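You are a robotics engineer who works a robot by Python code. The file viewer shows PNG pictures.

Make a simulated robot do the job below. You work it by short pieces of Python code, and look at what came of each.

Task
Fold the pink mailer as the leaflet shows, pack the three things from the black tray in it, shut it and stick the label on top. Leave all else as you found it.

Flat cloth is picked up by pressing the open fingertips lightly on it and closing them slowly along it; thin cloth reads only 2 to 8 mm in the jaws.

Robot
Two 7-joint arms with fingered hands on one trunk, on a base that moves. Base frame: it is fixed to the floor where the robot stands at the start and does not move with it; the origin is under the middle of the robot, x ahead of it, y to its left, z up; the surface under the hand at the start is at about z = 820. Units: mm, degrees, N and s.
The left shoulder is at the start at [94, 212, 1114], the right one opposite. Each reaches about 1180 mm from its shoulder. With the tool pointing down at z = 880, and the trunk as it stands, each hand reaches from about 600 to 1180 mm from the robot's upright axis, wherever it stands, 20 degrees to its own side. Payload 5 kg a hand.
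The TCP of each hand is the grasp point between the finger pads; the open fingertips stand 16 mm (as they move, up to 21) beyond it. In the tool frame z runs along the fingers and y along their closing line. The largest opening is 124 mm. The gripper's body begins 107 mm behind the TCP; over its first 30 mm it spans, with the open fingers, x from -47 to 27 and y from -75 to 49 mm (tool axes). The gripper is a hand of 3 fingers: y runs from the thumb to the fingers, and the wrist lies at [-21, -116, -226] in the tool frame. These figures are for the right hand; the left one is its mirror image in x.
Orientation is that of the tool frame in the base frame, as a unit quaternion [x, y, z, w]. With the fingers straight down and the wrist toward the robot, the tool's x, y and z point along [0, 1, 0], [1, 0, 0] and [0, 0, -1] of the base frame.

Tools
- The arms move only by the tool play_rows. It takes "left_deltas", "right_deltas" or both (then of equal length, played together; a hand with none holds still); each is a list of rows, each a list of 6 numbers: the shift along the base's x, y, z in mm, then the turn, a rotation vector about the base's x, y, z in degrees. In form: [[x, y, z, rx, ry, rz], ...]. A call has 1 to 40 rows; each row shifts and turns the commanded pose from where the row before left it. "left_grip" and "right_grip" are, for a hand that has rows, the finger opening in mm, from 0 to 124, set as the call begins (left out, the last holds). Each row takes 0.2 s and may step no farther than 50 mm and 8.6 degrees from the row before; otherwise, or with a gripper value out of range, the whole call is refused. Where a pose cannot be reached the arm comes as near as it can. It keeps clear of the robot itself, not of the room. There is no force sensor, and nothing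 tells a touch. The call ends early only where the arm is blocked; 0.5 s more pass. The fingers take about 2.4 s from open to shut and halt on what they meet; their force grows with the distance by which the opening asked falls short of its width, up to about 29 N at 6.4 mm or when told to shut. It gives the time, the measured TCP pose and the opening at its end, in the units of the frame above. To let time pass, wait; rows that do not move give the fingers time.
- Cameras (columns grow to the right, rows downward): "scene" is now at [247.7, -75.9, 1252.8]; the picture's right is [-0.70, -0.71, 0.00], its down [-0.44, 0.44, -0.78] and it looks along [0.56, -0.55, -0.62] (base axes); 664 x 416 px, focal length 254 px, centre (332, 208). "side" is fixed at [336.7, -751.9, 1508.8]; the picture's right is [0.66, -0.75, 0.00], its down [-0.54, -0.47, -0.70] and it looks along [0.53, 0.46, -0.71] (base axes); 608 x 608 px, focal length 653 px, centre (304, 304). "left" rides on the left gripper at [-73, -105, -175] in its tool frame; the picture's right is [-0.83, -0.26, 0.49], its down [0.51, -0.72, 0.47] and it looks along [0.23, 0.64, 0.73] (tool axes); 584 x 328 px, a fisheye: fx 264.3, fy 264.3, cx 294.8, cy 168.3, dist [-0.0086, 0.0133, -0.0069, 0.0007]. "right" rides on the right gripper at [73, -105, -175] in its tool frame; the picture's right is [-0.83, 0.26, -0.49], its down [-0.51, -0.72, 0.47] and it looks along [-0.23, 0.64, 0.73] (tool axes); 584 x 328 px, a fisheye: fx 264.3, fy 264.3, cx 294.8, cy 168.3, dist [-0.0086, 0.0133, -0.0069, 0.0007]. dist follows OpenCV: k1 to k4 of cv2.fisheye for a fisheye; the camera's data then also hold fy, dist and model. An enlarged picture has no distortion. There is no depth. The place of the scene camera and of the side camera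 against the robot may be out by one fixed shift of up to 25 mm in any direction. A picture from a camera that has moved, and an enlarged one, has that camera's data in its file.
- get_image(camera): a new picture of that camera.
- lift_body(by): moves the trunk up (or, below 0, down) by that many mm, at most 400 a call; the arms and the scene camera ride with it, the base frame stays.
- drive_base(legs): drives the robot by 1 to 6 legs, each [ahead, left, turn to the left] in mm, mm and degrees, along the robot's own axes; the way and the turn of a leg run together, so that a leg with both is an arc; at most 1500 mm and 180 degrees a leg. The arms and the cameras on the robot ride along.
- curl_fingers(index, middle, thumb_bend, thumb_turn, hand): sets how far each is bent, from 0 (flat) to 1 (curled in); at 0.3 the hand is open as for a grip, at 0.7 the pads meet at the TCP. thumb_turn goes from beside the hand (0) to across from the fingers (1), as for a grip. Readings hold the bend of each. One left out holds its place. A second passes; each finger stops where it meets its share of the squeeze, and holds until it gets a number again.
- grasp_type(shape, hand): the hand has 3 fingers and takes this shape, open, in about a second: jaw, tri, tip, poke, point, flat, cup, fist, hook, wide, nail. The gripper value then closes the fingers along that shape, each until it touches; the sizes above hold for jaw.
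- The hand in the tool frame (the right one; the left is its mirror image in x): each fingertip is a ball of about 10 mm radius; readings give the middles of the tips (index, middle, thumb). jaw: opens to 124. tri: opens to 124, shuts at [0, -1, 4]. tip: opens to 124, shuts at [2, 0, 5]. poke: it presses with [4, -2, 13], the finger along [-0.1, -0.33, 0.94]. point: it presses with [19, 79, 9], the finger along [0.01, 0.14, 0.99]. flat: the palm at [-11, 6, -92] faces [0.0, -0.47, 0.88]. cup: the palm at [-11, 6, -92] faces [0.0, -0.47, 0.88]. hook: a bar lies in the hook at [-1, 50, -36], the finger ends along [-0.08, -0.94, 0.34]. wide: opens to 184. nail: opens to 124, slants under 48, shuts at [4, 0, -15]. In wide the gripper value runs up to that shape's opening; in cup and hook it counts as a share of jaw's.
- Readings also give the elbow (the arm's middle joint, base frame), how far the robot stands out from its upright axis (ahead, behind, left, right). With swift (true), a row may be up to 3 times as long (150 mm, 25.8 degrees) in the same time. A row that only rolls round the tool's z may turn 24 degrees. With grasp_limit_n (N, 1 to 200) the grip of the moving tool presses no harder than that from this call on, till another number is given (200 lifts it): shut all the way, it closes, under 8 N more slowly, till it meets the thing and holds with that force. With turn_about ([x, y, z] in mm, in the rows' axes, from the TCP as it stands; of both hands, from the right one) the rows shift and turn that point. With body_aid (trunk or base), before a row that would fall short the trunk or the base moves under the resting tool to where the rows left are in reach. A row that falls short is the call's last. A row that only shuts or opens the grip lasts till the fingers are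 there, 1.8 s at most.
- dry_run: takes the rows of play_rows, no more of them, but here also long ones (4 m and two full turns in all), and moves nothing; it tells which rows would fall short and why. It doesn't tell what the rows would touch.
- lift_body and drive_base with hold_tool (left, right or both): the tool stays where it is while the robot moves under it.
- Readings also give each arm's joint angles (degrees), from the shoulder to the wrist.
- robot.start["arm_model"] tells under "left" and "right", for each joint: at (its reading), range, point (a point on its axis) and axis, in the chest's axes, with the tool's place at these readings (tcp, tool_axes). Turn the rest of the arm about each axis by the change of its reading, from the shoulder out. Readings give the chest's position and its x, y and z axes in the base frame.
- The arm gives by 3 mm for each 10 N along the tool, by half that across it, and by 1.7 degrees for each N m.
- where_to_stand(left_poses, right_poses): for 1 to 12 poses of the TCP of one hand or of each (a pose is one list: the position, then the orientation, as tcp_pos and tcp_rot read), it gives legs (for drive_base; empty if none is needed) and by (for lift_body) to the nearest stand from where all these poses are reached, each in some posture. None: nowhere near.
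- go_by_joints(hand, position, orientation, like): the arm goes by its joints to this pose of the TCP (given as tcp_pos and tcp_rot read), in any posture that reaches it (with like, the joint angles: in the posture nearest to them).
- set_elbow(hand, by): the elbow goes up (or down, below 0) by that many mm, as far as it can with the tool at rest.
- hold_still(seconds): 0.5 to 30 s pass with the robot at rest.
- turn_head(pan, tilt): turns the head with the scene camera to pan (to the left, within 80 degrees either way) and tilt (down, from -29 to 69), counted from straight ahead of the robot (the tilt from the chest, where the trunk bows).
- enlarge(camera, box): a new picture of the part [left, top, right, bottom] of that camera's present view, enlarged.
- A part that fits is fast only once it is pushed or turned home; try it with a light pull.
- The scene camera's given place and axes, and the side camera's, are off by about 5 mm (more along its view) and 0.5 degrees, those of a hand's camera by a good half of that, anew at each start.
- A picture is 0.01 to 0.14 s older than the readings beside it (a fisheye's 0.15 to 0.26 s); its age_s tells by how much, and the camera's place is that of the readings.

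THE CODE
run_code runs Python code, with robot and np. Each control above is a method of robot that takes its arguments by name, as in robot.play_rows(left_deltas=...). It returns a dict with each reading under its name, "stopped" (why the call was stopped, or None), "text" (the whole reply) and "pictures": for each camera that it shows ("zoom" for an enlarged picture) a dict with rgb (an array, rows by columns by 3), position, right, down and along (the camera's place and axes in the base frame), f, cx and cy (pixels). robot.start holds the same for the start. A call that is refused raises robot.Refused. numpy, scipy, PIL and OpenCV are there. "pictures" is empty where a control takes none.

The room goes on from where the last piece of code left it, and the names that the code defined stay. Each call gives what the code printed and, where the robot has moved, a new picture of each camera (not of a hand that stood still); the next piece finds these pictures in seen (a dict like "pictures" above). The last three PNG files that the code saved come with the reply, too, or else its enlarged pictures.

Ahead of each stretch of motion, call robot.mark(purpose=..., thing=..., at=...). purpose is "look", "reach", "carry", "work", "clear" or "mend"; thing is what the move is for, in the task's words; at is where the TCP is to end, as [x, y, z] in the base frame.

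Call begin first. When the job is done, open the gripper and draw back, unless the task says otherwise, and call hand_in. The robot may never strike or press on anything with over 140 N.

Request:
begin()

```text
The code runs in /workdir/runs/start0.
time_s: 0.0
left_tcp_pos: [688.0, -49.5, 1003.9]
left_tcp_rot: [0.707, 0.707, 0.0, 0.0]
left_grip_width: 123.5
left_shape: jaw
left_bend: [0.3, 0.3, 0.3, 0.97]
left_fingertips: [[-8.7, 71.1, 3.7], [15.6, 71.9, 5.2], [-0.3, -71.1, 2.2]]
left_joint angles: [107.6, 20.1, -55.8, 116.2, 45.0, -115.2, 69.6]
left_elbow: [540.4, 347.6, 997.1]
right_tcp_pos: [449.4, -488.7, 929.0]
right_tcp_rot: [0.707, 0.707, 0.001, 0.002]
right_grip_width: 123.6
right_shape: jaw
right_bend: [0.3, 0.3, 0.3, 0.97]
right_fingertips: [[9.1, 70.6, 4.1], [-16.2, 72.1, 5.1], [0.4, -71.7, 1.8]]
right_joint angles: [45.5, 145.6, -45.6, 139.8, 46.3, -3.0, 79.1]
right_elbow: [44.6, -503.7, 1494.4]
trunk travel left (down, up): [-304.0, 260.0]
robot x, y, heading: [0.1, 1.1, -0.2]
stands out: [784.0, 293.0, 434.0, 607.0]
chest position: [76.8, -0.9, 1126.0]
chest axes: [[0.8213, 0.0, -0.5705], [0.0, 1.0, 0.0], [0.5705, 0.0, 0.8213]]
head pan, tilt: [-44.5, 38.4]
at 0 s; pictures: scene, right, left, side
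```

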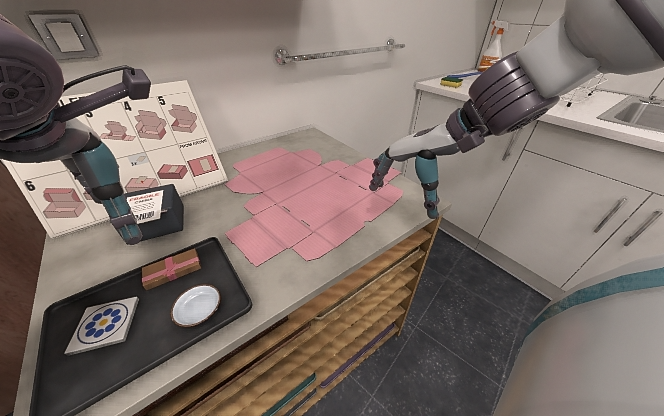

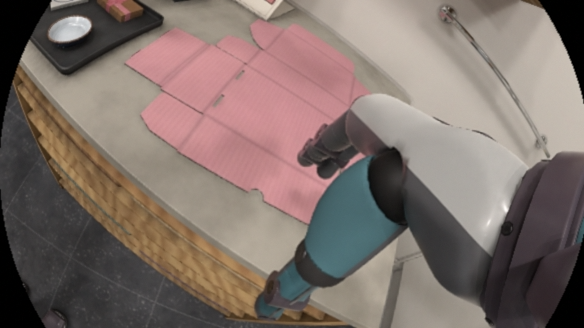

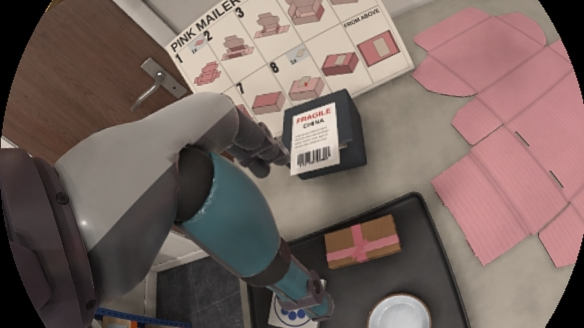

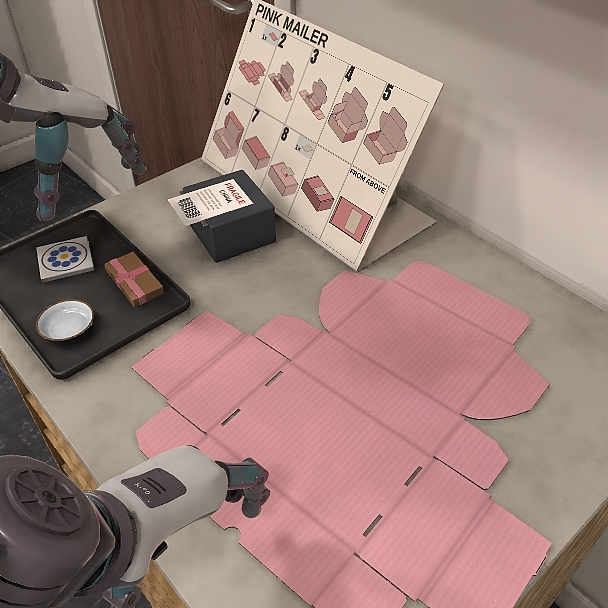

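```python
from PIL import Image
import json
print(robot.start.keys())
for k,v in robot.start.items():
    if k not in ('pictures','text'): print(k, v)
for c,p in robot.start['pictures'].items():
    print(c,{k:v for k,v in p.items() if k!='rgb'})
r=robot.enlarge(camera='side',box=[195,0,455,280])
print({k:v for k,v in r['pictures']['zoom'].items() if k!='rgb'}, r['pictures']['zoom']['rgb'].shape)
```

```text
dict_keys(['stopped', 'text', 'time_s', 'left_tcp_pos', 'left_tcp_rot', 'left_grip_width', 'left_shape', 'left_bend', 'left_fingertips', 'left_joint angles', 'left_elbow', 'right_tcp_pos', 'right_tcp_rot', 'right_grip_width', 'right_shape', 'right_bend', 'right_fingertips', 'right_joint angles', 'right_elbow', 'trunk travel left (down, up)', 'robot x, y, heading', 'stands out', 'chest position', 'chest axes', 'head pan, tilt', 'pictures', 'arm_model'])
stopped None
time_s 0.0
left_tcp_pos [688.0, -49.5, 1003.9]
left_tcp_rot [0.707, 0.707, 0.0, 0.0]
left_grip_width 123.5
left_shape jaw
left_bend [0.3, 0.3, 0.3, 0.97]
left_fingertips [[-8.7, 71.1, 3.7], [15.6, 71.9, 5.2], [-0.3, -71.1, 2.2]]
left_joint angles [107.6, 20.1, -55.8, 116.2, 45.0, -115.2, 69.6]
left_elbow [540.4, 347.6, 997.1]
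right_tcp_pos [449.4, -488.7, 929.0]
right_tcp_rot [0.707, 0.707, 0.001, 0.002]
right_grip_width 123.6
right_shape jaw
right_bend [0.3, 0.3, 0.3, 0.97]
right_fingertips [[9.1, 70.6, 4.1], [-16.2, 72.1, 5.1], [0.4, -71.7, 1.8]]
right_joint angles [45.5, 145.6, -45.6, 139.8, 46.3, -3.0, 79.1]
right_elbow [44.6, -503.7, 1494.4]
trunk travel left (down, up) [-304.0, 260.0]
robot x, y, heading [0.1, 1.1, -0.2]
stands out [784.0, 293.0, 434.0, 607.0]
chest position [76.8, -0.9, 1126.0]
chest axes [[0.8213, 0.0, -0.5705], [0.0, 1.0, 0.0], [0.5705, 0.0, 0.8213]]
head pan, tilt [-44.5, 38.4]
arm_model {'left': {'at': [107.57, 20.08, -55.78, 116.18, 45.02, -115.17, 69.61], 'range': [[-66.0, 170.0], [-23.0, 147.0], [-147.0, 147.0], [2.0, 144.0], [-164.0, 164.0], [-115.0, 115.0], [-172.0, 172.0]], 'point': [[20.0, 127.9, 0.0], [20.0, 211.7, 0.0], [148.5, 261.0, 40.7], [452.0, 348.1, 157.9], [439.4, 227.0, 238.1], [347.9, -27.8, 368.1], [400.2, -27.8, 350.9]], 'axis': [[0.0, -1.0, 0.0], [-0.3018, 0.0, 0.9534], [-0.8954, -0.3434, -0.2835], [0.4337, -0.5282, -0.73], [0.3045, 0.8484, -0.433], [-0.2933, -0.3489, -0.8901], [-0.9497, -0.0005, 0.3132]], 'slides': [False, False, False, False, False, False, False], 'tcp': [571.6, -49.0, 248.8], 'tool_axes': [[-0.0007, 1.0, -0.0004], [0.8216, 0.0007, 0.57], [0.57, 0.0001, -0.8216]]}, 'right': {'at': [45.52, 145.64, -45.57, 139.81, 46.33, -2.97, 79.07], 'range': [[-66.0, 170.0], [-23.0, 147.0], [-147.0, 147.0], [2.0, 144.0], [-164.0, 164.0], [-115.0, 115.0], [-172.0, 172.0]], 'point': [[20.0, -128.0, 0.0], [20.0, -211.7, 0.0], [-64.5, -292.7, 83.0], [-233.8, -502.9, 284.5], [-91.6, -525.0, 261.2], [194.3, -509.8, 170.6], [246.5, -509.8, 153.5]], 'axis': [[0.0, -1.0, 0.0], [-0.7007, 0.0, -0.7135], [-0.589, -0.5644, 0.5784], [0.2186, 0.5779, 0.7863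], [0.952, 0.0506, -0.3018], [0.3059, -0.1901, 0.9329], [0.9502, -0.0002, -0.3116]], 'slides': [False, False, False, False, False, False, False], 'tcp': [418.2, -488.5, 51.7], 'tool_axes': [[0.0003, 1.0, 0.0004], [0.8207, -0.0005, 0.5714], [0.5714, 0.0002, -0.8207]]}}
scene {'position': array([ 247.7,  -75.9, 1252.8]), 'right': array([-0.7003, -0.7138,  0.    ]), 'down': array([-0.4435,  0.4351, -0.7836]), 'along': array([ 0.5594, -0.5488, -0.6212]), 'f': 253.7, 'cx': 332.0, 'cy': 208.0, 'age_s': 0.121}
right {'position': array([ 344.6, -415.9, 1104.6]), 'right': array([ 0.2614, -0.8301,  0.4925]), 'down': array([-0.7205, -0.5073, -0.4727]), 'along': array([ 0.6423, -0.2313, -0.7307]), 'f': 264.3, 'cx': 294.8, 'cy': 168.3, 'fy': 264.3, 'dist': array([-0.0086,  0.0133, -0.0069,  0.0007]), 'model': 'fisheye', 'age_s': 0.216}
left {'position': array([ 585.2, -121.7, 1179.1]), 'right': array([-0.2612, -0.8303, -0.4923]), 'down': array([-0.7218,  0.5067, -0.4715]), 'along': array([ 0.6408,  0.2322, -0.7317]), 'f': 264.3, 'cx': 294.8, 'cy': 168.3, 'fy': 264.3, 'dist': array([-0.0086,  0.0133, -0.0069,  0.0007]), 'model': 'fisheye', 'age_s': 0.197}
side {'position': array([ 336.7, -751.9, 1508.8]), 'right': array([ 0.6565, -0.7543,  0.    ]), 'down': array([-0.5378, -0.468 , -0.7013]), 'along': array([ 0.529 ,  0.4604, -0.7129]), 'f': 652.7, 'cx': 304.0, 'cy': 304.0, 'age_s': 0.118}
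{'position': array([ 336.7, -751.9, 1508.8]), 'right': array([ 0.6565, -0.7543,  0.    ]), 'down': array([-0.5378, -0.468 , -0.7013]), 'along': array([ 0.529 ,  0.4604, -0.7129]), 'f': 1417.3, 'cx': 258.4, 'cy': 660.1, 'age_s': 0.118} (608, 608, 3)
at 0 s; pictures: 002_zoom.png
```

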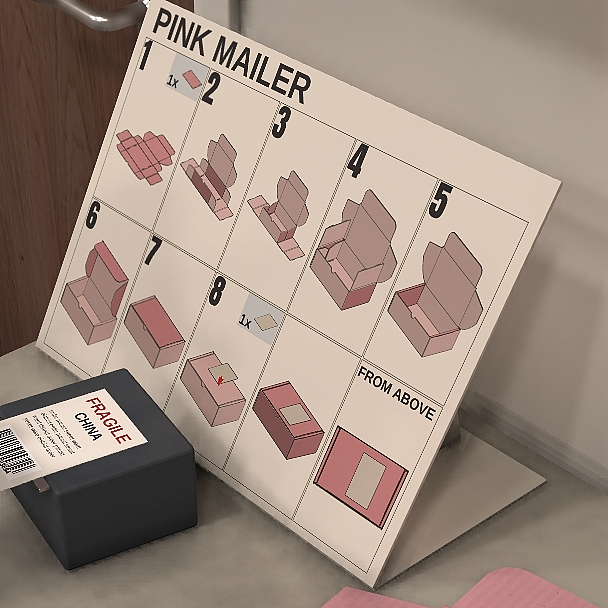

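```python
import cv2
def zoom(cam,box):
    return robot.enlarge(camera=cam,box=[int(b) for b in box])['pictures']['zoom']
z1=zoom('side',[230,15,330,115]);z2=zoom('side',[320,70,420,170]);z3=zoom('side',[208,90,308,190])
```

```text
at 0 s; pictures: 003_zoom.png, 004_zoom.png, 005_zoom.png
```

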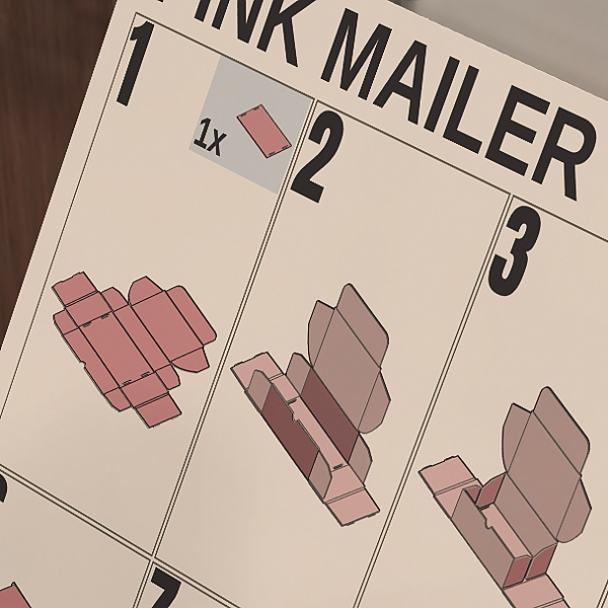

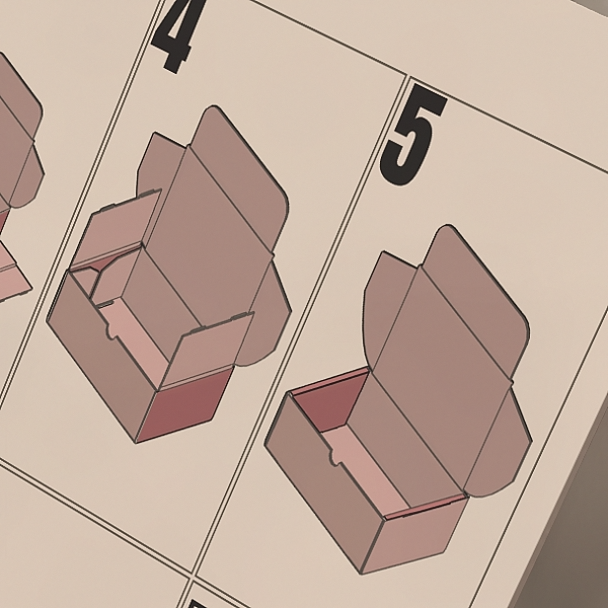

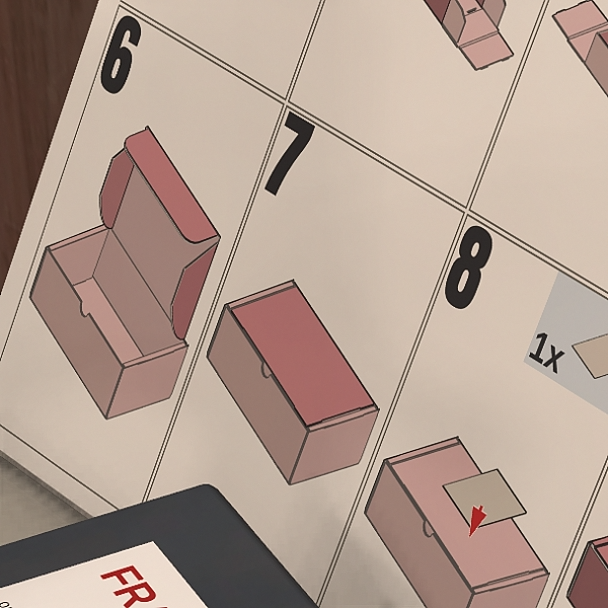

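```python
z4=zoom('side',[262,125,382,245]);z5=zoom('side',[120,250,570,608]);z6=zoom('scene',[210,130,420,280])
```

```text
at 0 s; pictures: 006_zoom.png, 007_zoom.png, 008_zoom.png
```

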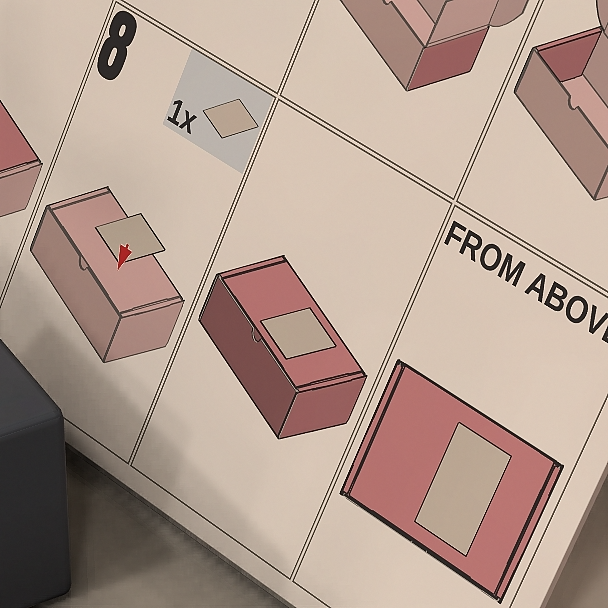

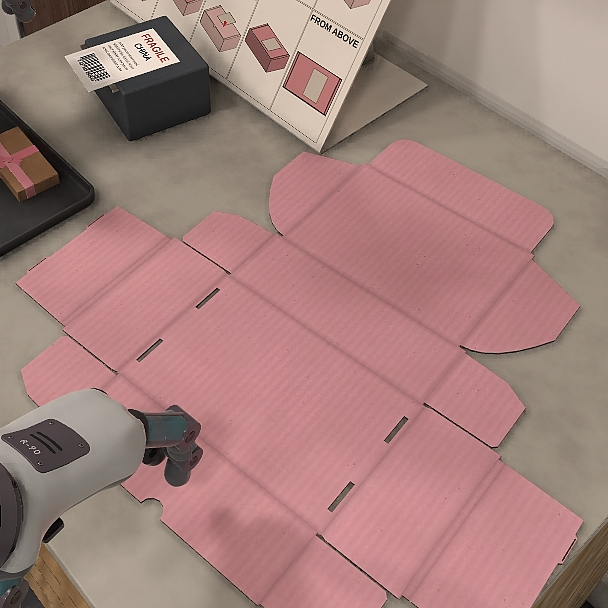

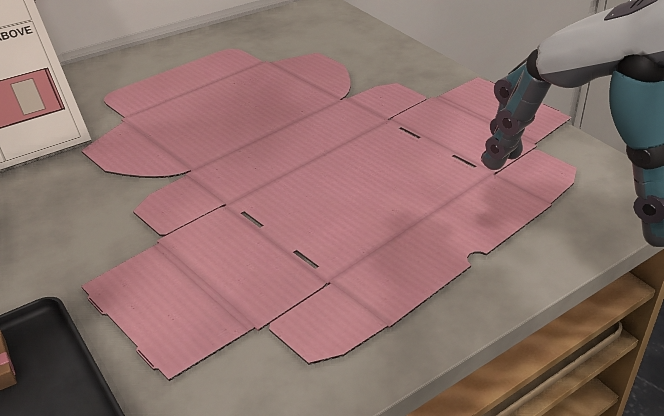

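```python
from scipy.spatial.transform import Rotation as Rot
def proj(p,P,shift=(0,0,0)):
    P=np.asarray(P,float); d=P-(np.asarray(p['position'])+np.asarray(shift))
    x=d@np.asarray(p['right']);y=d@np.asarray(p['down']);z=d@np.asarray(p['along'])
    if p.get('model')=='fisheye':
        r=np.hypot(x,y);th=np.arctan2(r,z);k=p['dist']
        td=th*(1+k[0]*th**2+k[1]*th**4+k[2]*th**6+k[3]*th**8)
        s=td/np.maximum(r,1e-9)
        return np.stack([p['cx']+p['f']*x*s,p['cy']+p['fy']*y*s],-1)
    z=np.where(z<1,1e-3,z)
    return np.stack([p['cx']+p['f']*x/z,p['cy']+p['f']*y/z],-1)
def ray(p,u,v):
    a=(u-p['cx'])/p['f'];b=(v-p['cy'])/p.get('fy',p['f'])
    if p.get('model')=='fisheye':
        td=np.hypot(a,b);th=td;k=p['dist']
        for _ in range(20): th=td/(1+k[0]*th**2+k[1]*th**4+k[2]*th**6+k[3]*th**8)
        s=np.sin(th)/max(td,1e-9);d=a*s*np.asarray(p['right'])+b*s*np.asarray(p['down'])+np.cos(th)*np.asarray(p['along'])
    else:
        d=a*np.asarray(p['right'])+b*np.asarray(p['down'])+np.asarray(p['along'])
    return d/np.linalg.norm(d)
def hit(p,u,v,z=820,shift=(0,0,0)):
    d=ray(p,u,v);o=np.asarray(p['position'])+np.asarray(shift);return o+d*(z-o[2])/d[2]
def tri(*obs):
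    A=np.zeros((3,3));b=np.zeros(3);L=[]
    for ob in obs:
        p,u,v=ob[:3];sh=ob[3] if len(ob)>3 else (0,0,0)
        d=ray(p,u,v);o=np.asarray(p['position'])+np.asarray(sh);M=np.eye(3)-np.outer(d,d);A+=M;b+=M@o;L.append((M,o))
    X=np.linalg.solve(A,b);return X,[round(float(np.linalg.norm(M@(X-o))),1) for M,o in L]
def ortho(p,xr,yr,z=820,s=1.0,shift=(0,0,0),grid=50):
    # up = +x, left = +y
    xs=np.arange(xr[1],xr[0],-1/s);ys=np.arange(yr[1],yr[0],-1/s)
    X,Y=np.meshgrid(xs,ys,indexing='ij');P=np.stack([X,Y,np.full_like(X,z)],-1)
    uv=proj(p,P,shift).astype(np.float32)
    im=cv2.remap(p['rgb'],uv[...,0]-0.5*0,uv[...,1]-0.5*0,cv2.INTER_CUBIC).copy()
    if grid:
        ov=im.copy()
        for x in range(int(np.ceil(xr[0]/grid))*grid,int(xr[1]),grid):
            r=int(round((xr[1]-x)*s));cv2.line(ov,(0,r),(im.shape[1],r),(0,255,255),1);cv2.putText(im,str(x),(2,r-2),0,0.4,(255,255,0),1);cv2.putText(ov,str(x),(2,r-2),0,0.4,(255,255,0),1)
        for y in range(int(np.ceil(yr[0]/grid))*grid,int(yr[1]),grid):
            c=int(round((yr[1]-y)*s));cv2.line(ov,(c,0),(c,im.shape[0]),(0,255,255),1);cv2.putText(im,str(y),(c+2,12),0,0.4,(255,255,0),1);cv2.putText(ov,str(y),(c+2,12),0,0.4,(255,255,0),1)
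        im=cv2.addWeighted(im,0.7,ov,0.3,0)
    return im
def save(im,name): Image.fromarray(im).save(name)
S0=robot.start['pictures']
save(ortho(S0['side'],(300,1100),(-850,250),s=0.9),'o_side.png')
save(ortho(S0['scene'],(300,1100),(-850,250),s=0.9),'o_scene.png')
a=ortho(S0['right'],(300,1100),(-850,250),s=0.9);b=ortho(S0['left'],(300,1100),(-850,250),s=0.9)
save(np.vstack([a,b]),'o_hands.png')
```

```text
at 0 s; pictures: o_side.png, o_scene.png, o_hands.png
```

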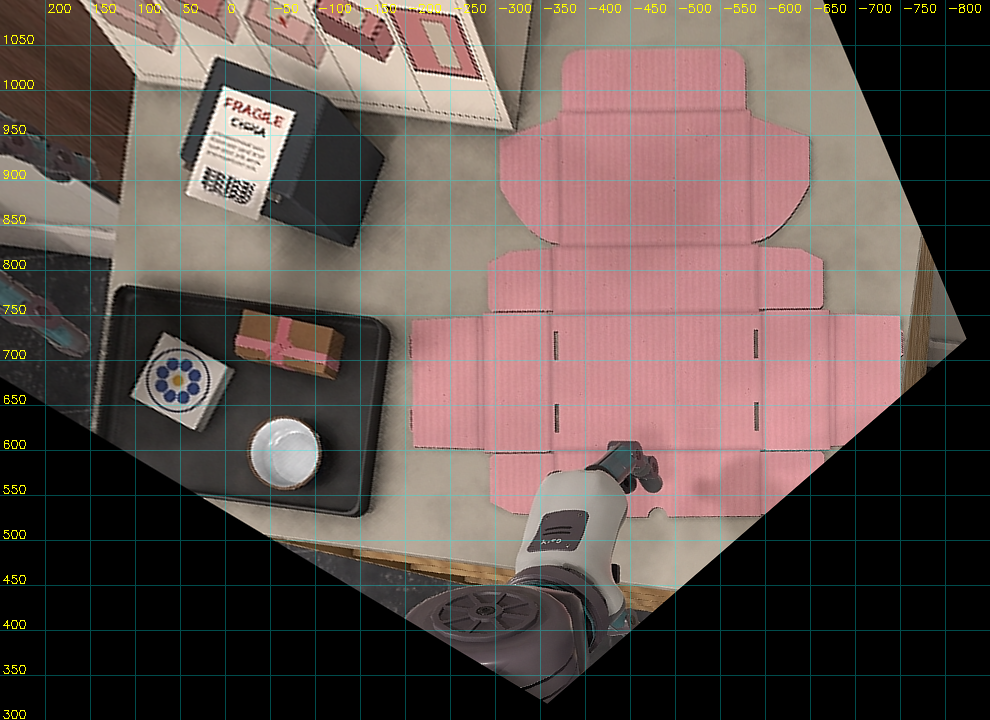

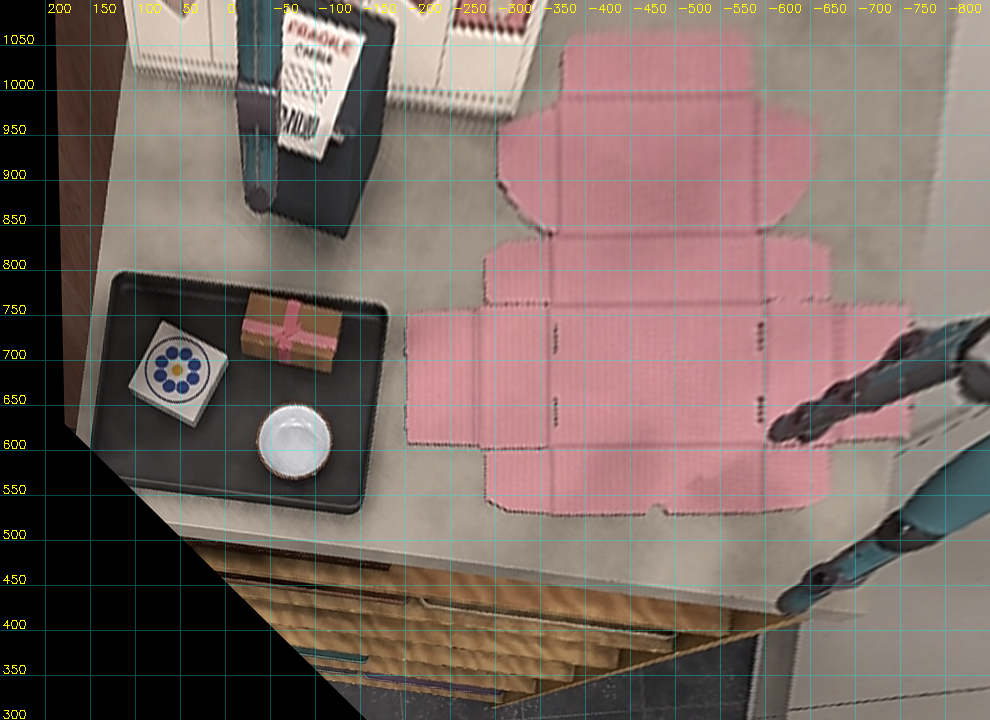

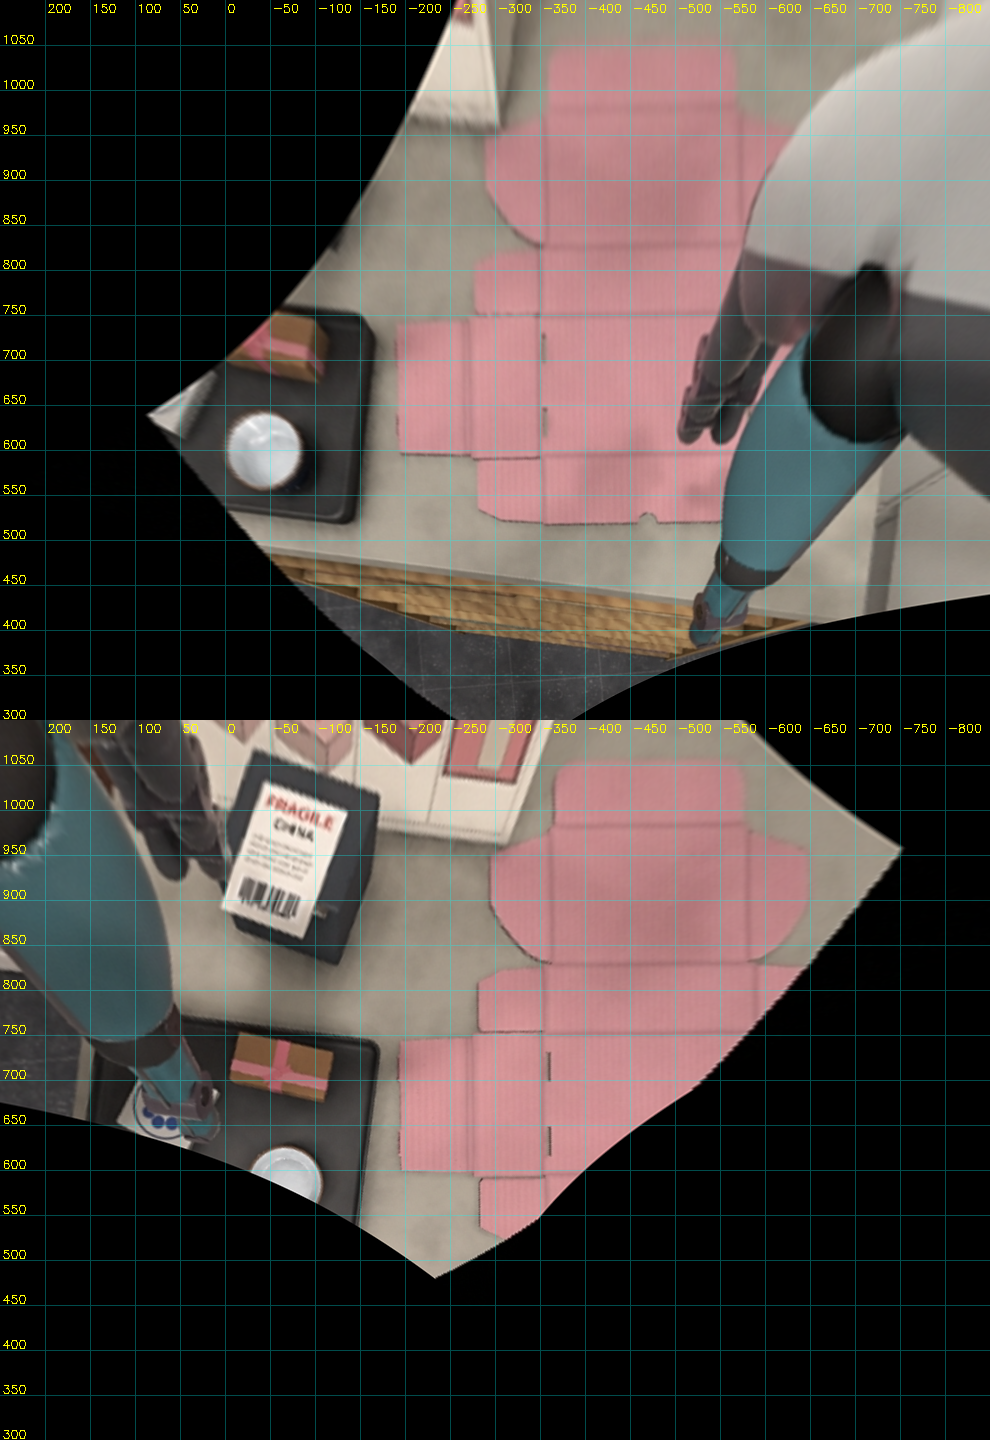

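```python
zs1=zoom('side',[125,300,305,480]);zs2=zoom('side',[340,420,560,608]);zs3=zoom('side',[310,240,560,490])
```

```text
at 0 s; pictures: 009_zoom.png, 010_zoom.png, 011_zoom.png
```

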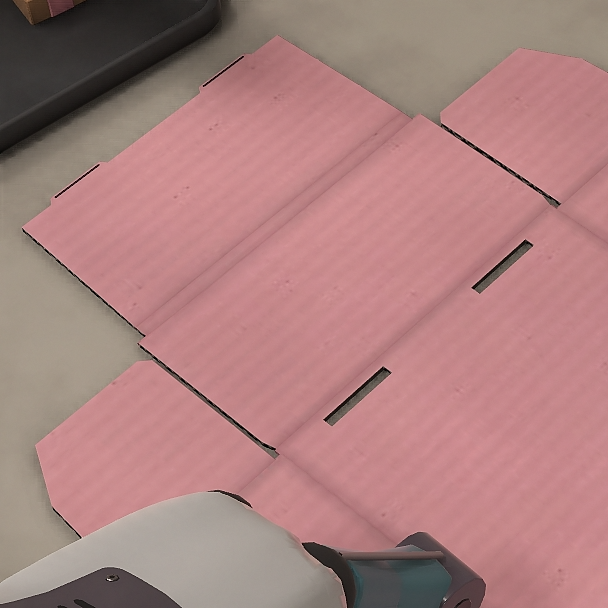

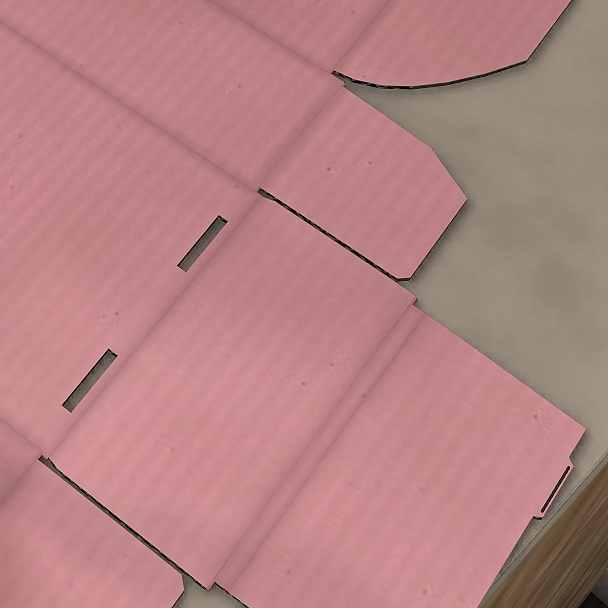

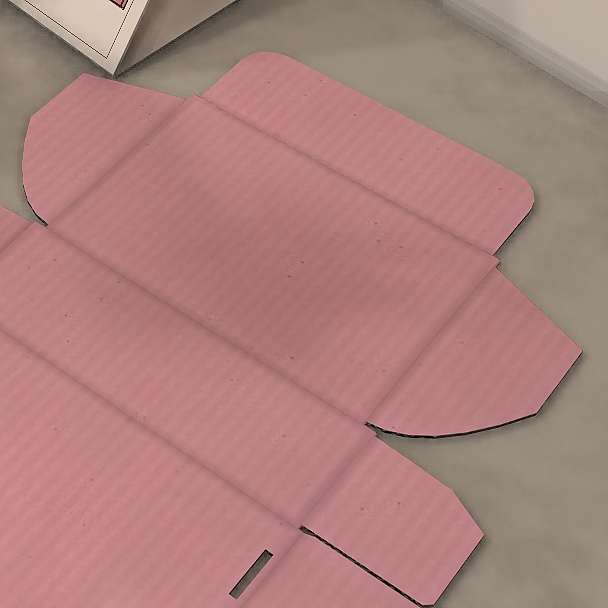

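```python
zc1=zoom('scene',[220,195,340,270]);zc2=zoom('scene',[300,155,420,250]);zc3=zoom('scene',[215,140,335,215])
```

```text
at 0 s; pictures: 012_zoom.png, 013_zoom.png, 014_zoom.png
```

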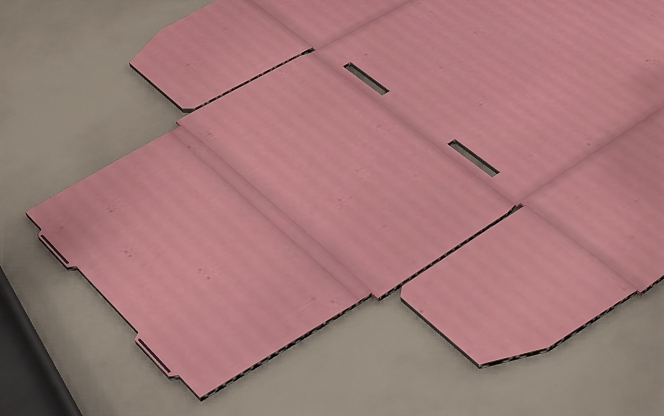

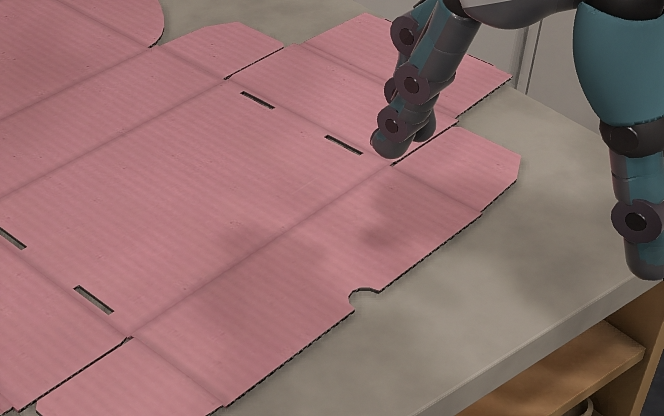

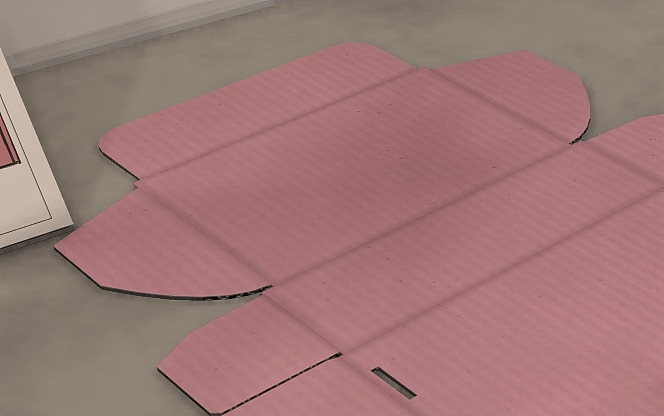

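```python
zr1=zoom('right',[115,10,315,160]);zl1=zoom('left',[400,0,584,150]);zl2=zoom('left',[410,115,584,280])
```

```text
at 0 s; pictures: 015_zoom.png, 016_zoom.png, 017_zoom.png
```

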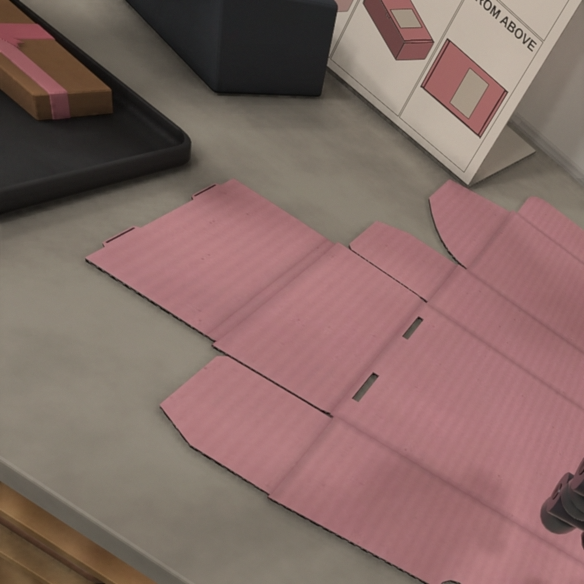

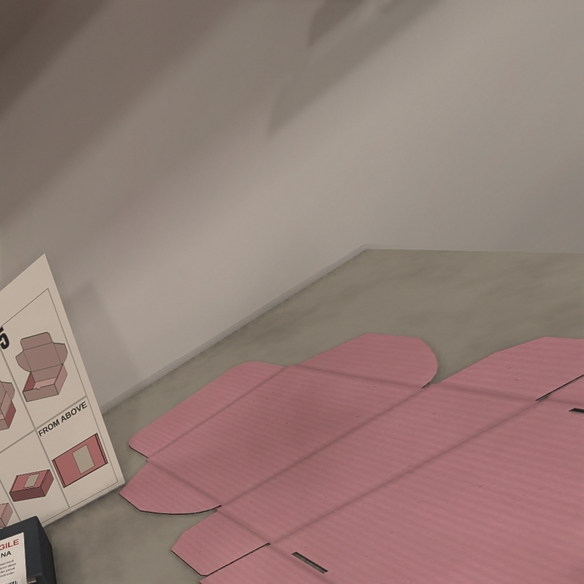

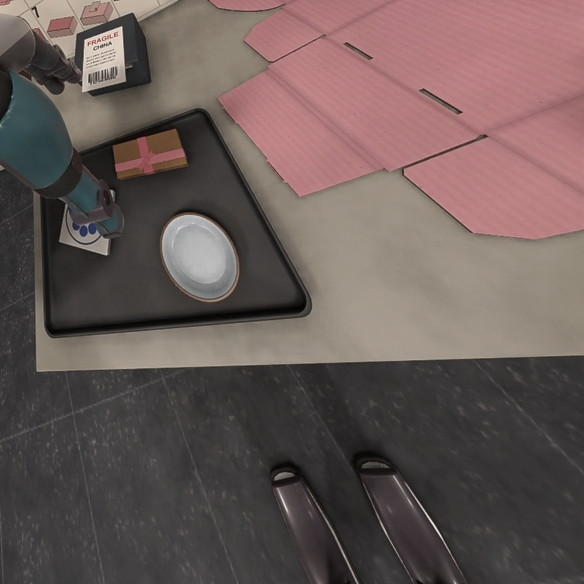

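```python
zt1=zoom('side',[10,205,200,385]);zt2=zoom('side',[155,150,295,280]);zt3=zoom('scene',[50,235,250,365])
```

```text
at 0 s; pictures: 018_zoom.png, 019_zoom.png, 020_zoom.png
```

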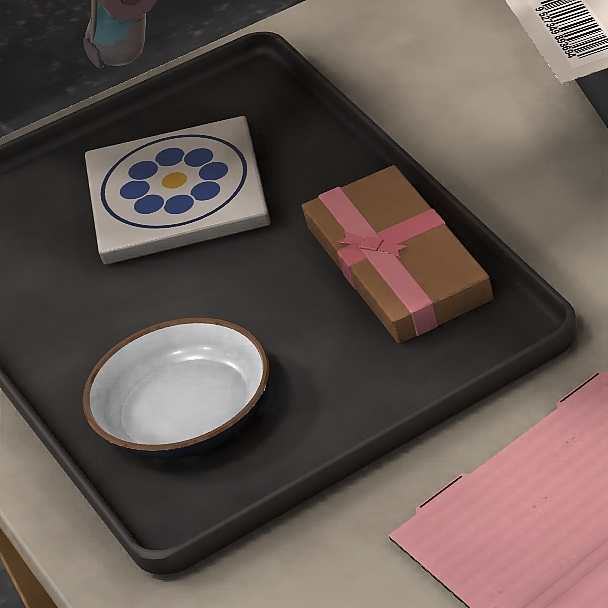

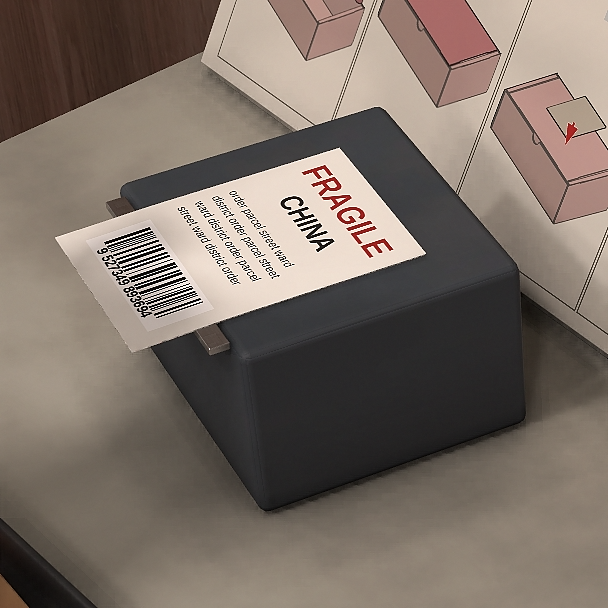

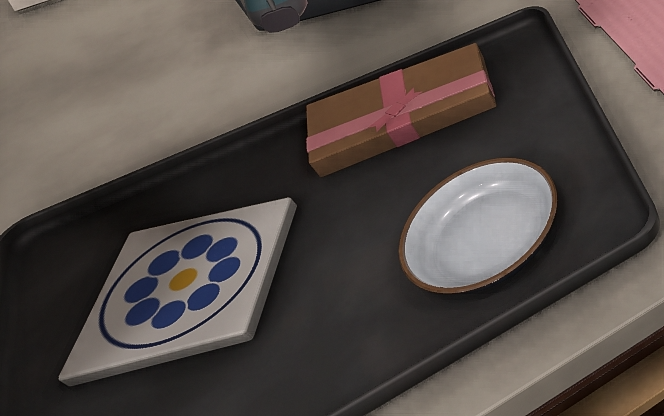

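```python
def tips(r,h):
    R=Rot.from_quat(r[h+'_tcp_rot']);return np.array(r[h+'_tcp_pos'])+R.apply(np.array(r[h+'_fingertips']))
st=robot.start
def draw(p,pts,shift=(0,0,0),rad=None,col=(0,255,0),im=None):
    im=p['rgb'].copy() if im is None else im
    for P in pts:
        uv=proj(p,P,shift)
        if np.all(np.abs(uv)<5000):
            r_=3 if rad is None else int(rad*p['f']/np.linalg.norm(np.array(P)-p['position']))
            cv2.circle(im,(int(round(uv[0])),int(round(uv[1]))),r_,col,1)
    return im
zf1=zoom('side',[20,110,160,250]);zf2=zoom('side',[190,430,310,550]);zf3=zoom('scene',[350,150,460,230]);zf4=zoom('scene',[90,190,190,260])
T=np.vstack([tips(st,'left'),tips(st,'right')]);print(T)
save(np.hstack([draw(zf1,T,rad=10),draw(zf2,T,rad=10)]),'a.png');save(np.vstack([draw(zf3,T,rad=10),draw(zf4,T,rad=10)]),'b.png')
```

```text
[[ 759.1         -58.2        1000.2       ]
 [ 759.9         -33.9         998.7       ]
 [ 616.9         -49.8        1001.7       ]
 [ 520.01678909 -479.60559636  925.18674396]
 [ 521.52094292 -504.90698097  924.22890368]
 [ 377.70828456 -488.30276152  926.89521048]]
at 0 s; pictures: a.png, b.png
```

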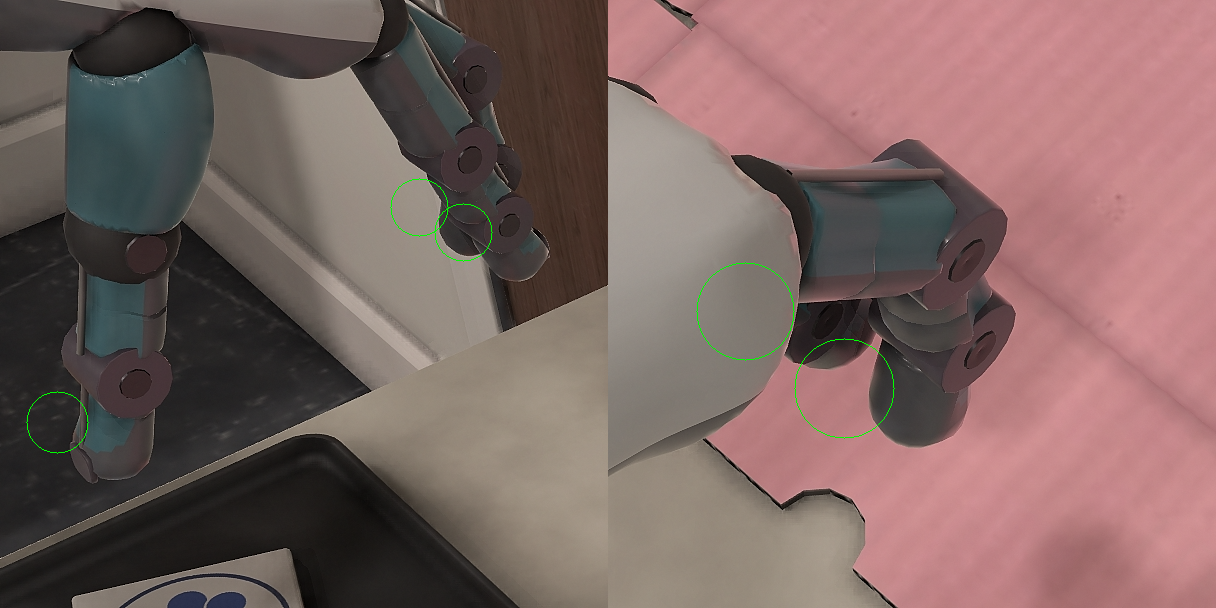

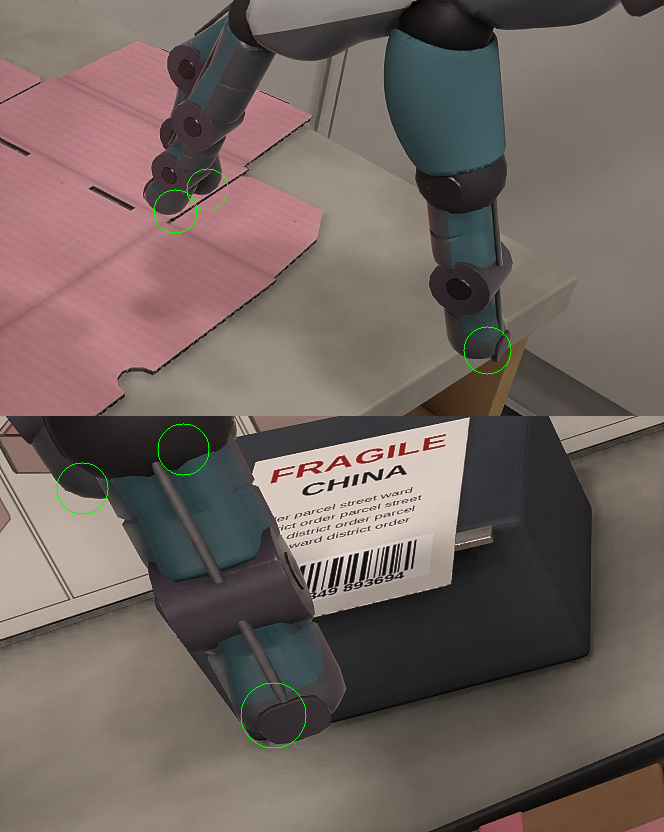

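```python
from scipy.optimize import least_squares
for z in (zs1,zs2,zs3,zf1,zf2,zt1,zt2,z5): z['cam']='side'
for z in (zc1,zc2,zc3,zf3,zf4,zt3,z6): z['cam']='scene'
zr1['cam']='right';zl1['cam']='left';zl2['cam']='left'
obs={'A':[(zs1,22,230),(zc1,201,398),(zr1,85,259),(zl2,300,196)],
'B':[(zs1,278,36),(zc1,26,212),(zr1,232,179),(zl2,218,98)],
'C':[(zs1,35,446),(zc1,480,363),(zr1,160,405),(zl2,472,233)],
'D':[(zs1,521,48),(zc1,129,63),(zr1,377,222),(zl2,244,40),(zc3,157,367),(zl1,171,549)],
'E':[(zs3,83,73),(zc3,54,247),(zr1,449,180),(zl1,120,493)],
'F':[(zs3,582,351),(zc3,526,51),(zl1,362,335)],
'G':[(zs2,467,199),(zc2,238,22),(zs3,484,535),(zl1,545,337)],
'H':[(zs2,586,429),(zc2,364,13)],
'sLF':[(zs1,357,396),(zc1,474,158),(zr1,365,386),(zl2,440,101)],
'sLB':[(zs1,502,266),(zc1,367,79),(zr1,412,327),(zl2,358,51),(zc3,394,382),(zl1,309,562)],
'sRF':[(zs2,90,380),(zc2,343,145)],
'sRB':[(zs2,202,243),(zc2,257,100),(zs3,251,573)],
'lab1':[(zt2,132,352),(zf4,452,584-416)],
'tile1':[(zt1,246,116),(zt3,130,232)],
'tile2':[(zt1,268,213),(zt3,291,198)],
'tile3':[(zt1,100,250),(zt3,246,334)],
'tile4':[(zt1,84,151),(zt3,59,376)],
}
fixed=[(zf1,118,449,T[2]),(zf1,521,252,T[0]),(zf1,468,227,T[1]),(zf2,310,399,T[4]),(zf2,220,322,T[3]),(zf3,167,195,T[3]),(zf3,205,175,T[4]),(zf3,474,335,T[5]),(zf4,283,292,T[2])]
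cams=['side','scene','right','left']
def corr(p,dp,dr):
    q=dict(p);R=Rot.from_rotvec(np.radians(dr));q['position']=np.array(p['position'])+dp
    for k in('right','down','along'): q[k]=R.apply(p[k])
    return q
names=list(obs)
def unpack(x):
    sh=x[:3];C={c:(x[3+6*i:6+6*i]+(sh if i<2 else 0),x[6+6*i:9+6*i]) for i,c in enumerate(cams)}
    return C,x[27:].reshape(-1,3)
def res(x):
    C,P=unpack(x);r=[x[:3]/15]
    for i,c in enumerate(cams):
        r+= [x[3+6*i:6+6*i]/(4 if i<2 else 2),x[6+6*i:9+6*i]/(0.4 if i<2 else 0.22)]
    for n,X in zip(names,P):
        for p,u,v in obs[n]: r.append((proj(corr(p,*C[p['cam']]),X)-[u,v])/1.5)
    for p,u,v,X in fixed: r.append((proj(corr(p,*C[p['cam']]),X)-[u,v])/4)
    return np.concatenate(r)
x0=np.concatenate([np.zeros(27)]+[tri(*obs[n])[0] for n in names])
sol=least_squares(res,x0,loss='soft_l1');C,P=unpack(sol.x)
np.set_printoptions(precision=1,suppress=True,linewidth=150)
for c in cams: print(c,C[c][0],np.round(C[c][1],2).tolist())
for n,X in zip(names,P): print(n,X,[np.round(proj(corr(p,*C[p['cam']]),X)-[u,v],0).tolist() for p,u,v in obs[n]])
for p,u,v,X in fixed: print(proj(corr(p,*C[p['cam']]),X)-[u,v])
```

```text
side [-9.4  5.4  3.9] [0.44, -0.01, 0.12]
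scene [-7.3  0.4  2. ] [0.46, 0.1, 0.12]
right [-0.4  0.2  1.3] [0.13, -0.06, -0.14]
left [-2.7 -1.4 -0.1] [-0.01, 0.23, -0.17]
A [ 594.8 -196.8  824.3] [[1.0, -1.0], [1.0, 1.0], [-0.0, -0.0], [0.0, 0.0]]
B [ 735.5 -195.4  825.5] [[-0.0, -0.0], [0.0, 0.0], [1.0, -0.0], [-1.0, 0.0]]
C [ 533.  -282.8  824.9] [[1.0, -0.0], [0.0, 1.0], [-1.0, -0.0], [1.0, -1.0]]
D [ 799.7 -280.4  825.1] [[0.0, 0.0], [0.0, -0.0], [-0.0, -0.0], [-0.0, 0.0], [-0.0, 0.0], [0.0, 0.0]]
E [ 935.  -293.3  826.5] [[-0.0, 1.0], [0.0, -0.0], [-0.0, -0.0], [-1.0, -0.0]]
F [ 939.1 -637.2  824.6] [[0.0, -0.0], [-2.0, 1.0], [3.0, 0.0]]
G [ 800.8 -653.1  826. ] [[0.0, 0.0], [0.0, -1.0], [-0.0, -0.0], [-0.0, 1.0]]
H [ 740.5 -738.8  823.8] [[0.0, -0.0], [0.0, 0.0]]
sLF [ 625.9 -356.9  825.6] [[-0.0, -0.0], [-0.0, -0.0], [-0.0, 1.0], [-0.0, -0.0]]
sLB [ 706.5 -356.1  825.9] [[-0.0, -0.0], [-1.0, -1.0], [0.0, 1.0], [-0.0, -0.0], [0.0, 1.0], [1.0, 0.0]]
sRF [ 628.3 -579.4  824.6] [[-0.0, 0.0], [-0.0, -0.0]]
sRB [ 708.7 -578.4  825.3] [[0.0, -0.0], [0.0, 0.0], [-0.0, 0.0]]
lab1 [792.7 -97.4 898.2] [[-0.0, 0.0], [-0.0, -0.0]]
tile1 [716.1  68.8 837.7] [[0.0, -1.0], [1.0, 1.0]]
tile2 [679.   -0.3 836.5] [[-0.0, 0.0], [-0.0, -0.0]]
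tile3 [609.3  36.5 837.1] [[-0.0, 3.0], [-1.0, -1.0]]
tile4 [645.2 104.1 840.2] [[0.0, -1.0], [0.0, 0.0]]
[-1.  -5.4]
[-5.4  1.6]
[3.2 2.2]
[2.4 0.4]
[-6.4  1.1]
[1.  2.8]
[-4.8  1. ]
[ 1.6 -0.9]
[  0.5 -12.5]
at 0 s; pictures: none, as the robot has not moved
```

```python
CAL={c:(C[c][0].copy(),C[c][1].copy()) for c in cams}
def cz(cam,box):
    p=zoom(cam,box);p['cam']=cam
    return corr(p,*CAL[cam]) if cam in('side','scene') else p
def cc(p,cam): return corr(p,*CAL[cam]) if cam in('side','scene') else p
save(ortho(cc(z5,'side'),(490,1060),(-760,-180),z=825,s=2.0,grid=20),'o_side.png')
save(ortho(cc(z6,'scene'),(490,1060),(-760,-180),z=825,s=2.0,grid=20),'o_scene.png')
save(ortho(cc(S0['scene'],'scene'),(250,1350),(-1050,350),z=822,s=0.8,grid=100),'o_all.png')
```

```text
at 0 s; pictures: o_side.png, o_scene.png, o_all.png
```

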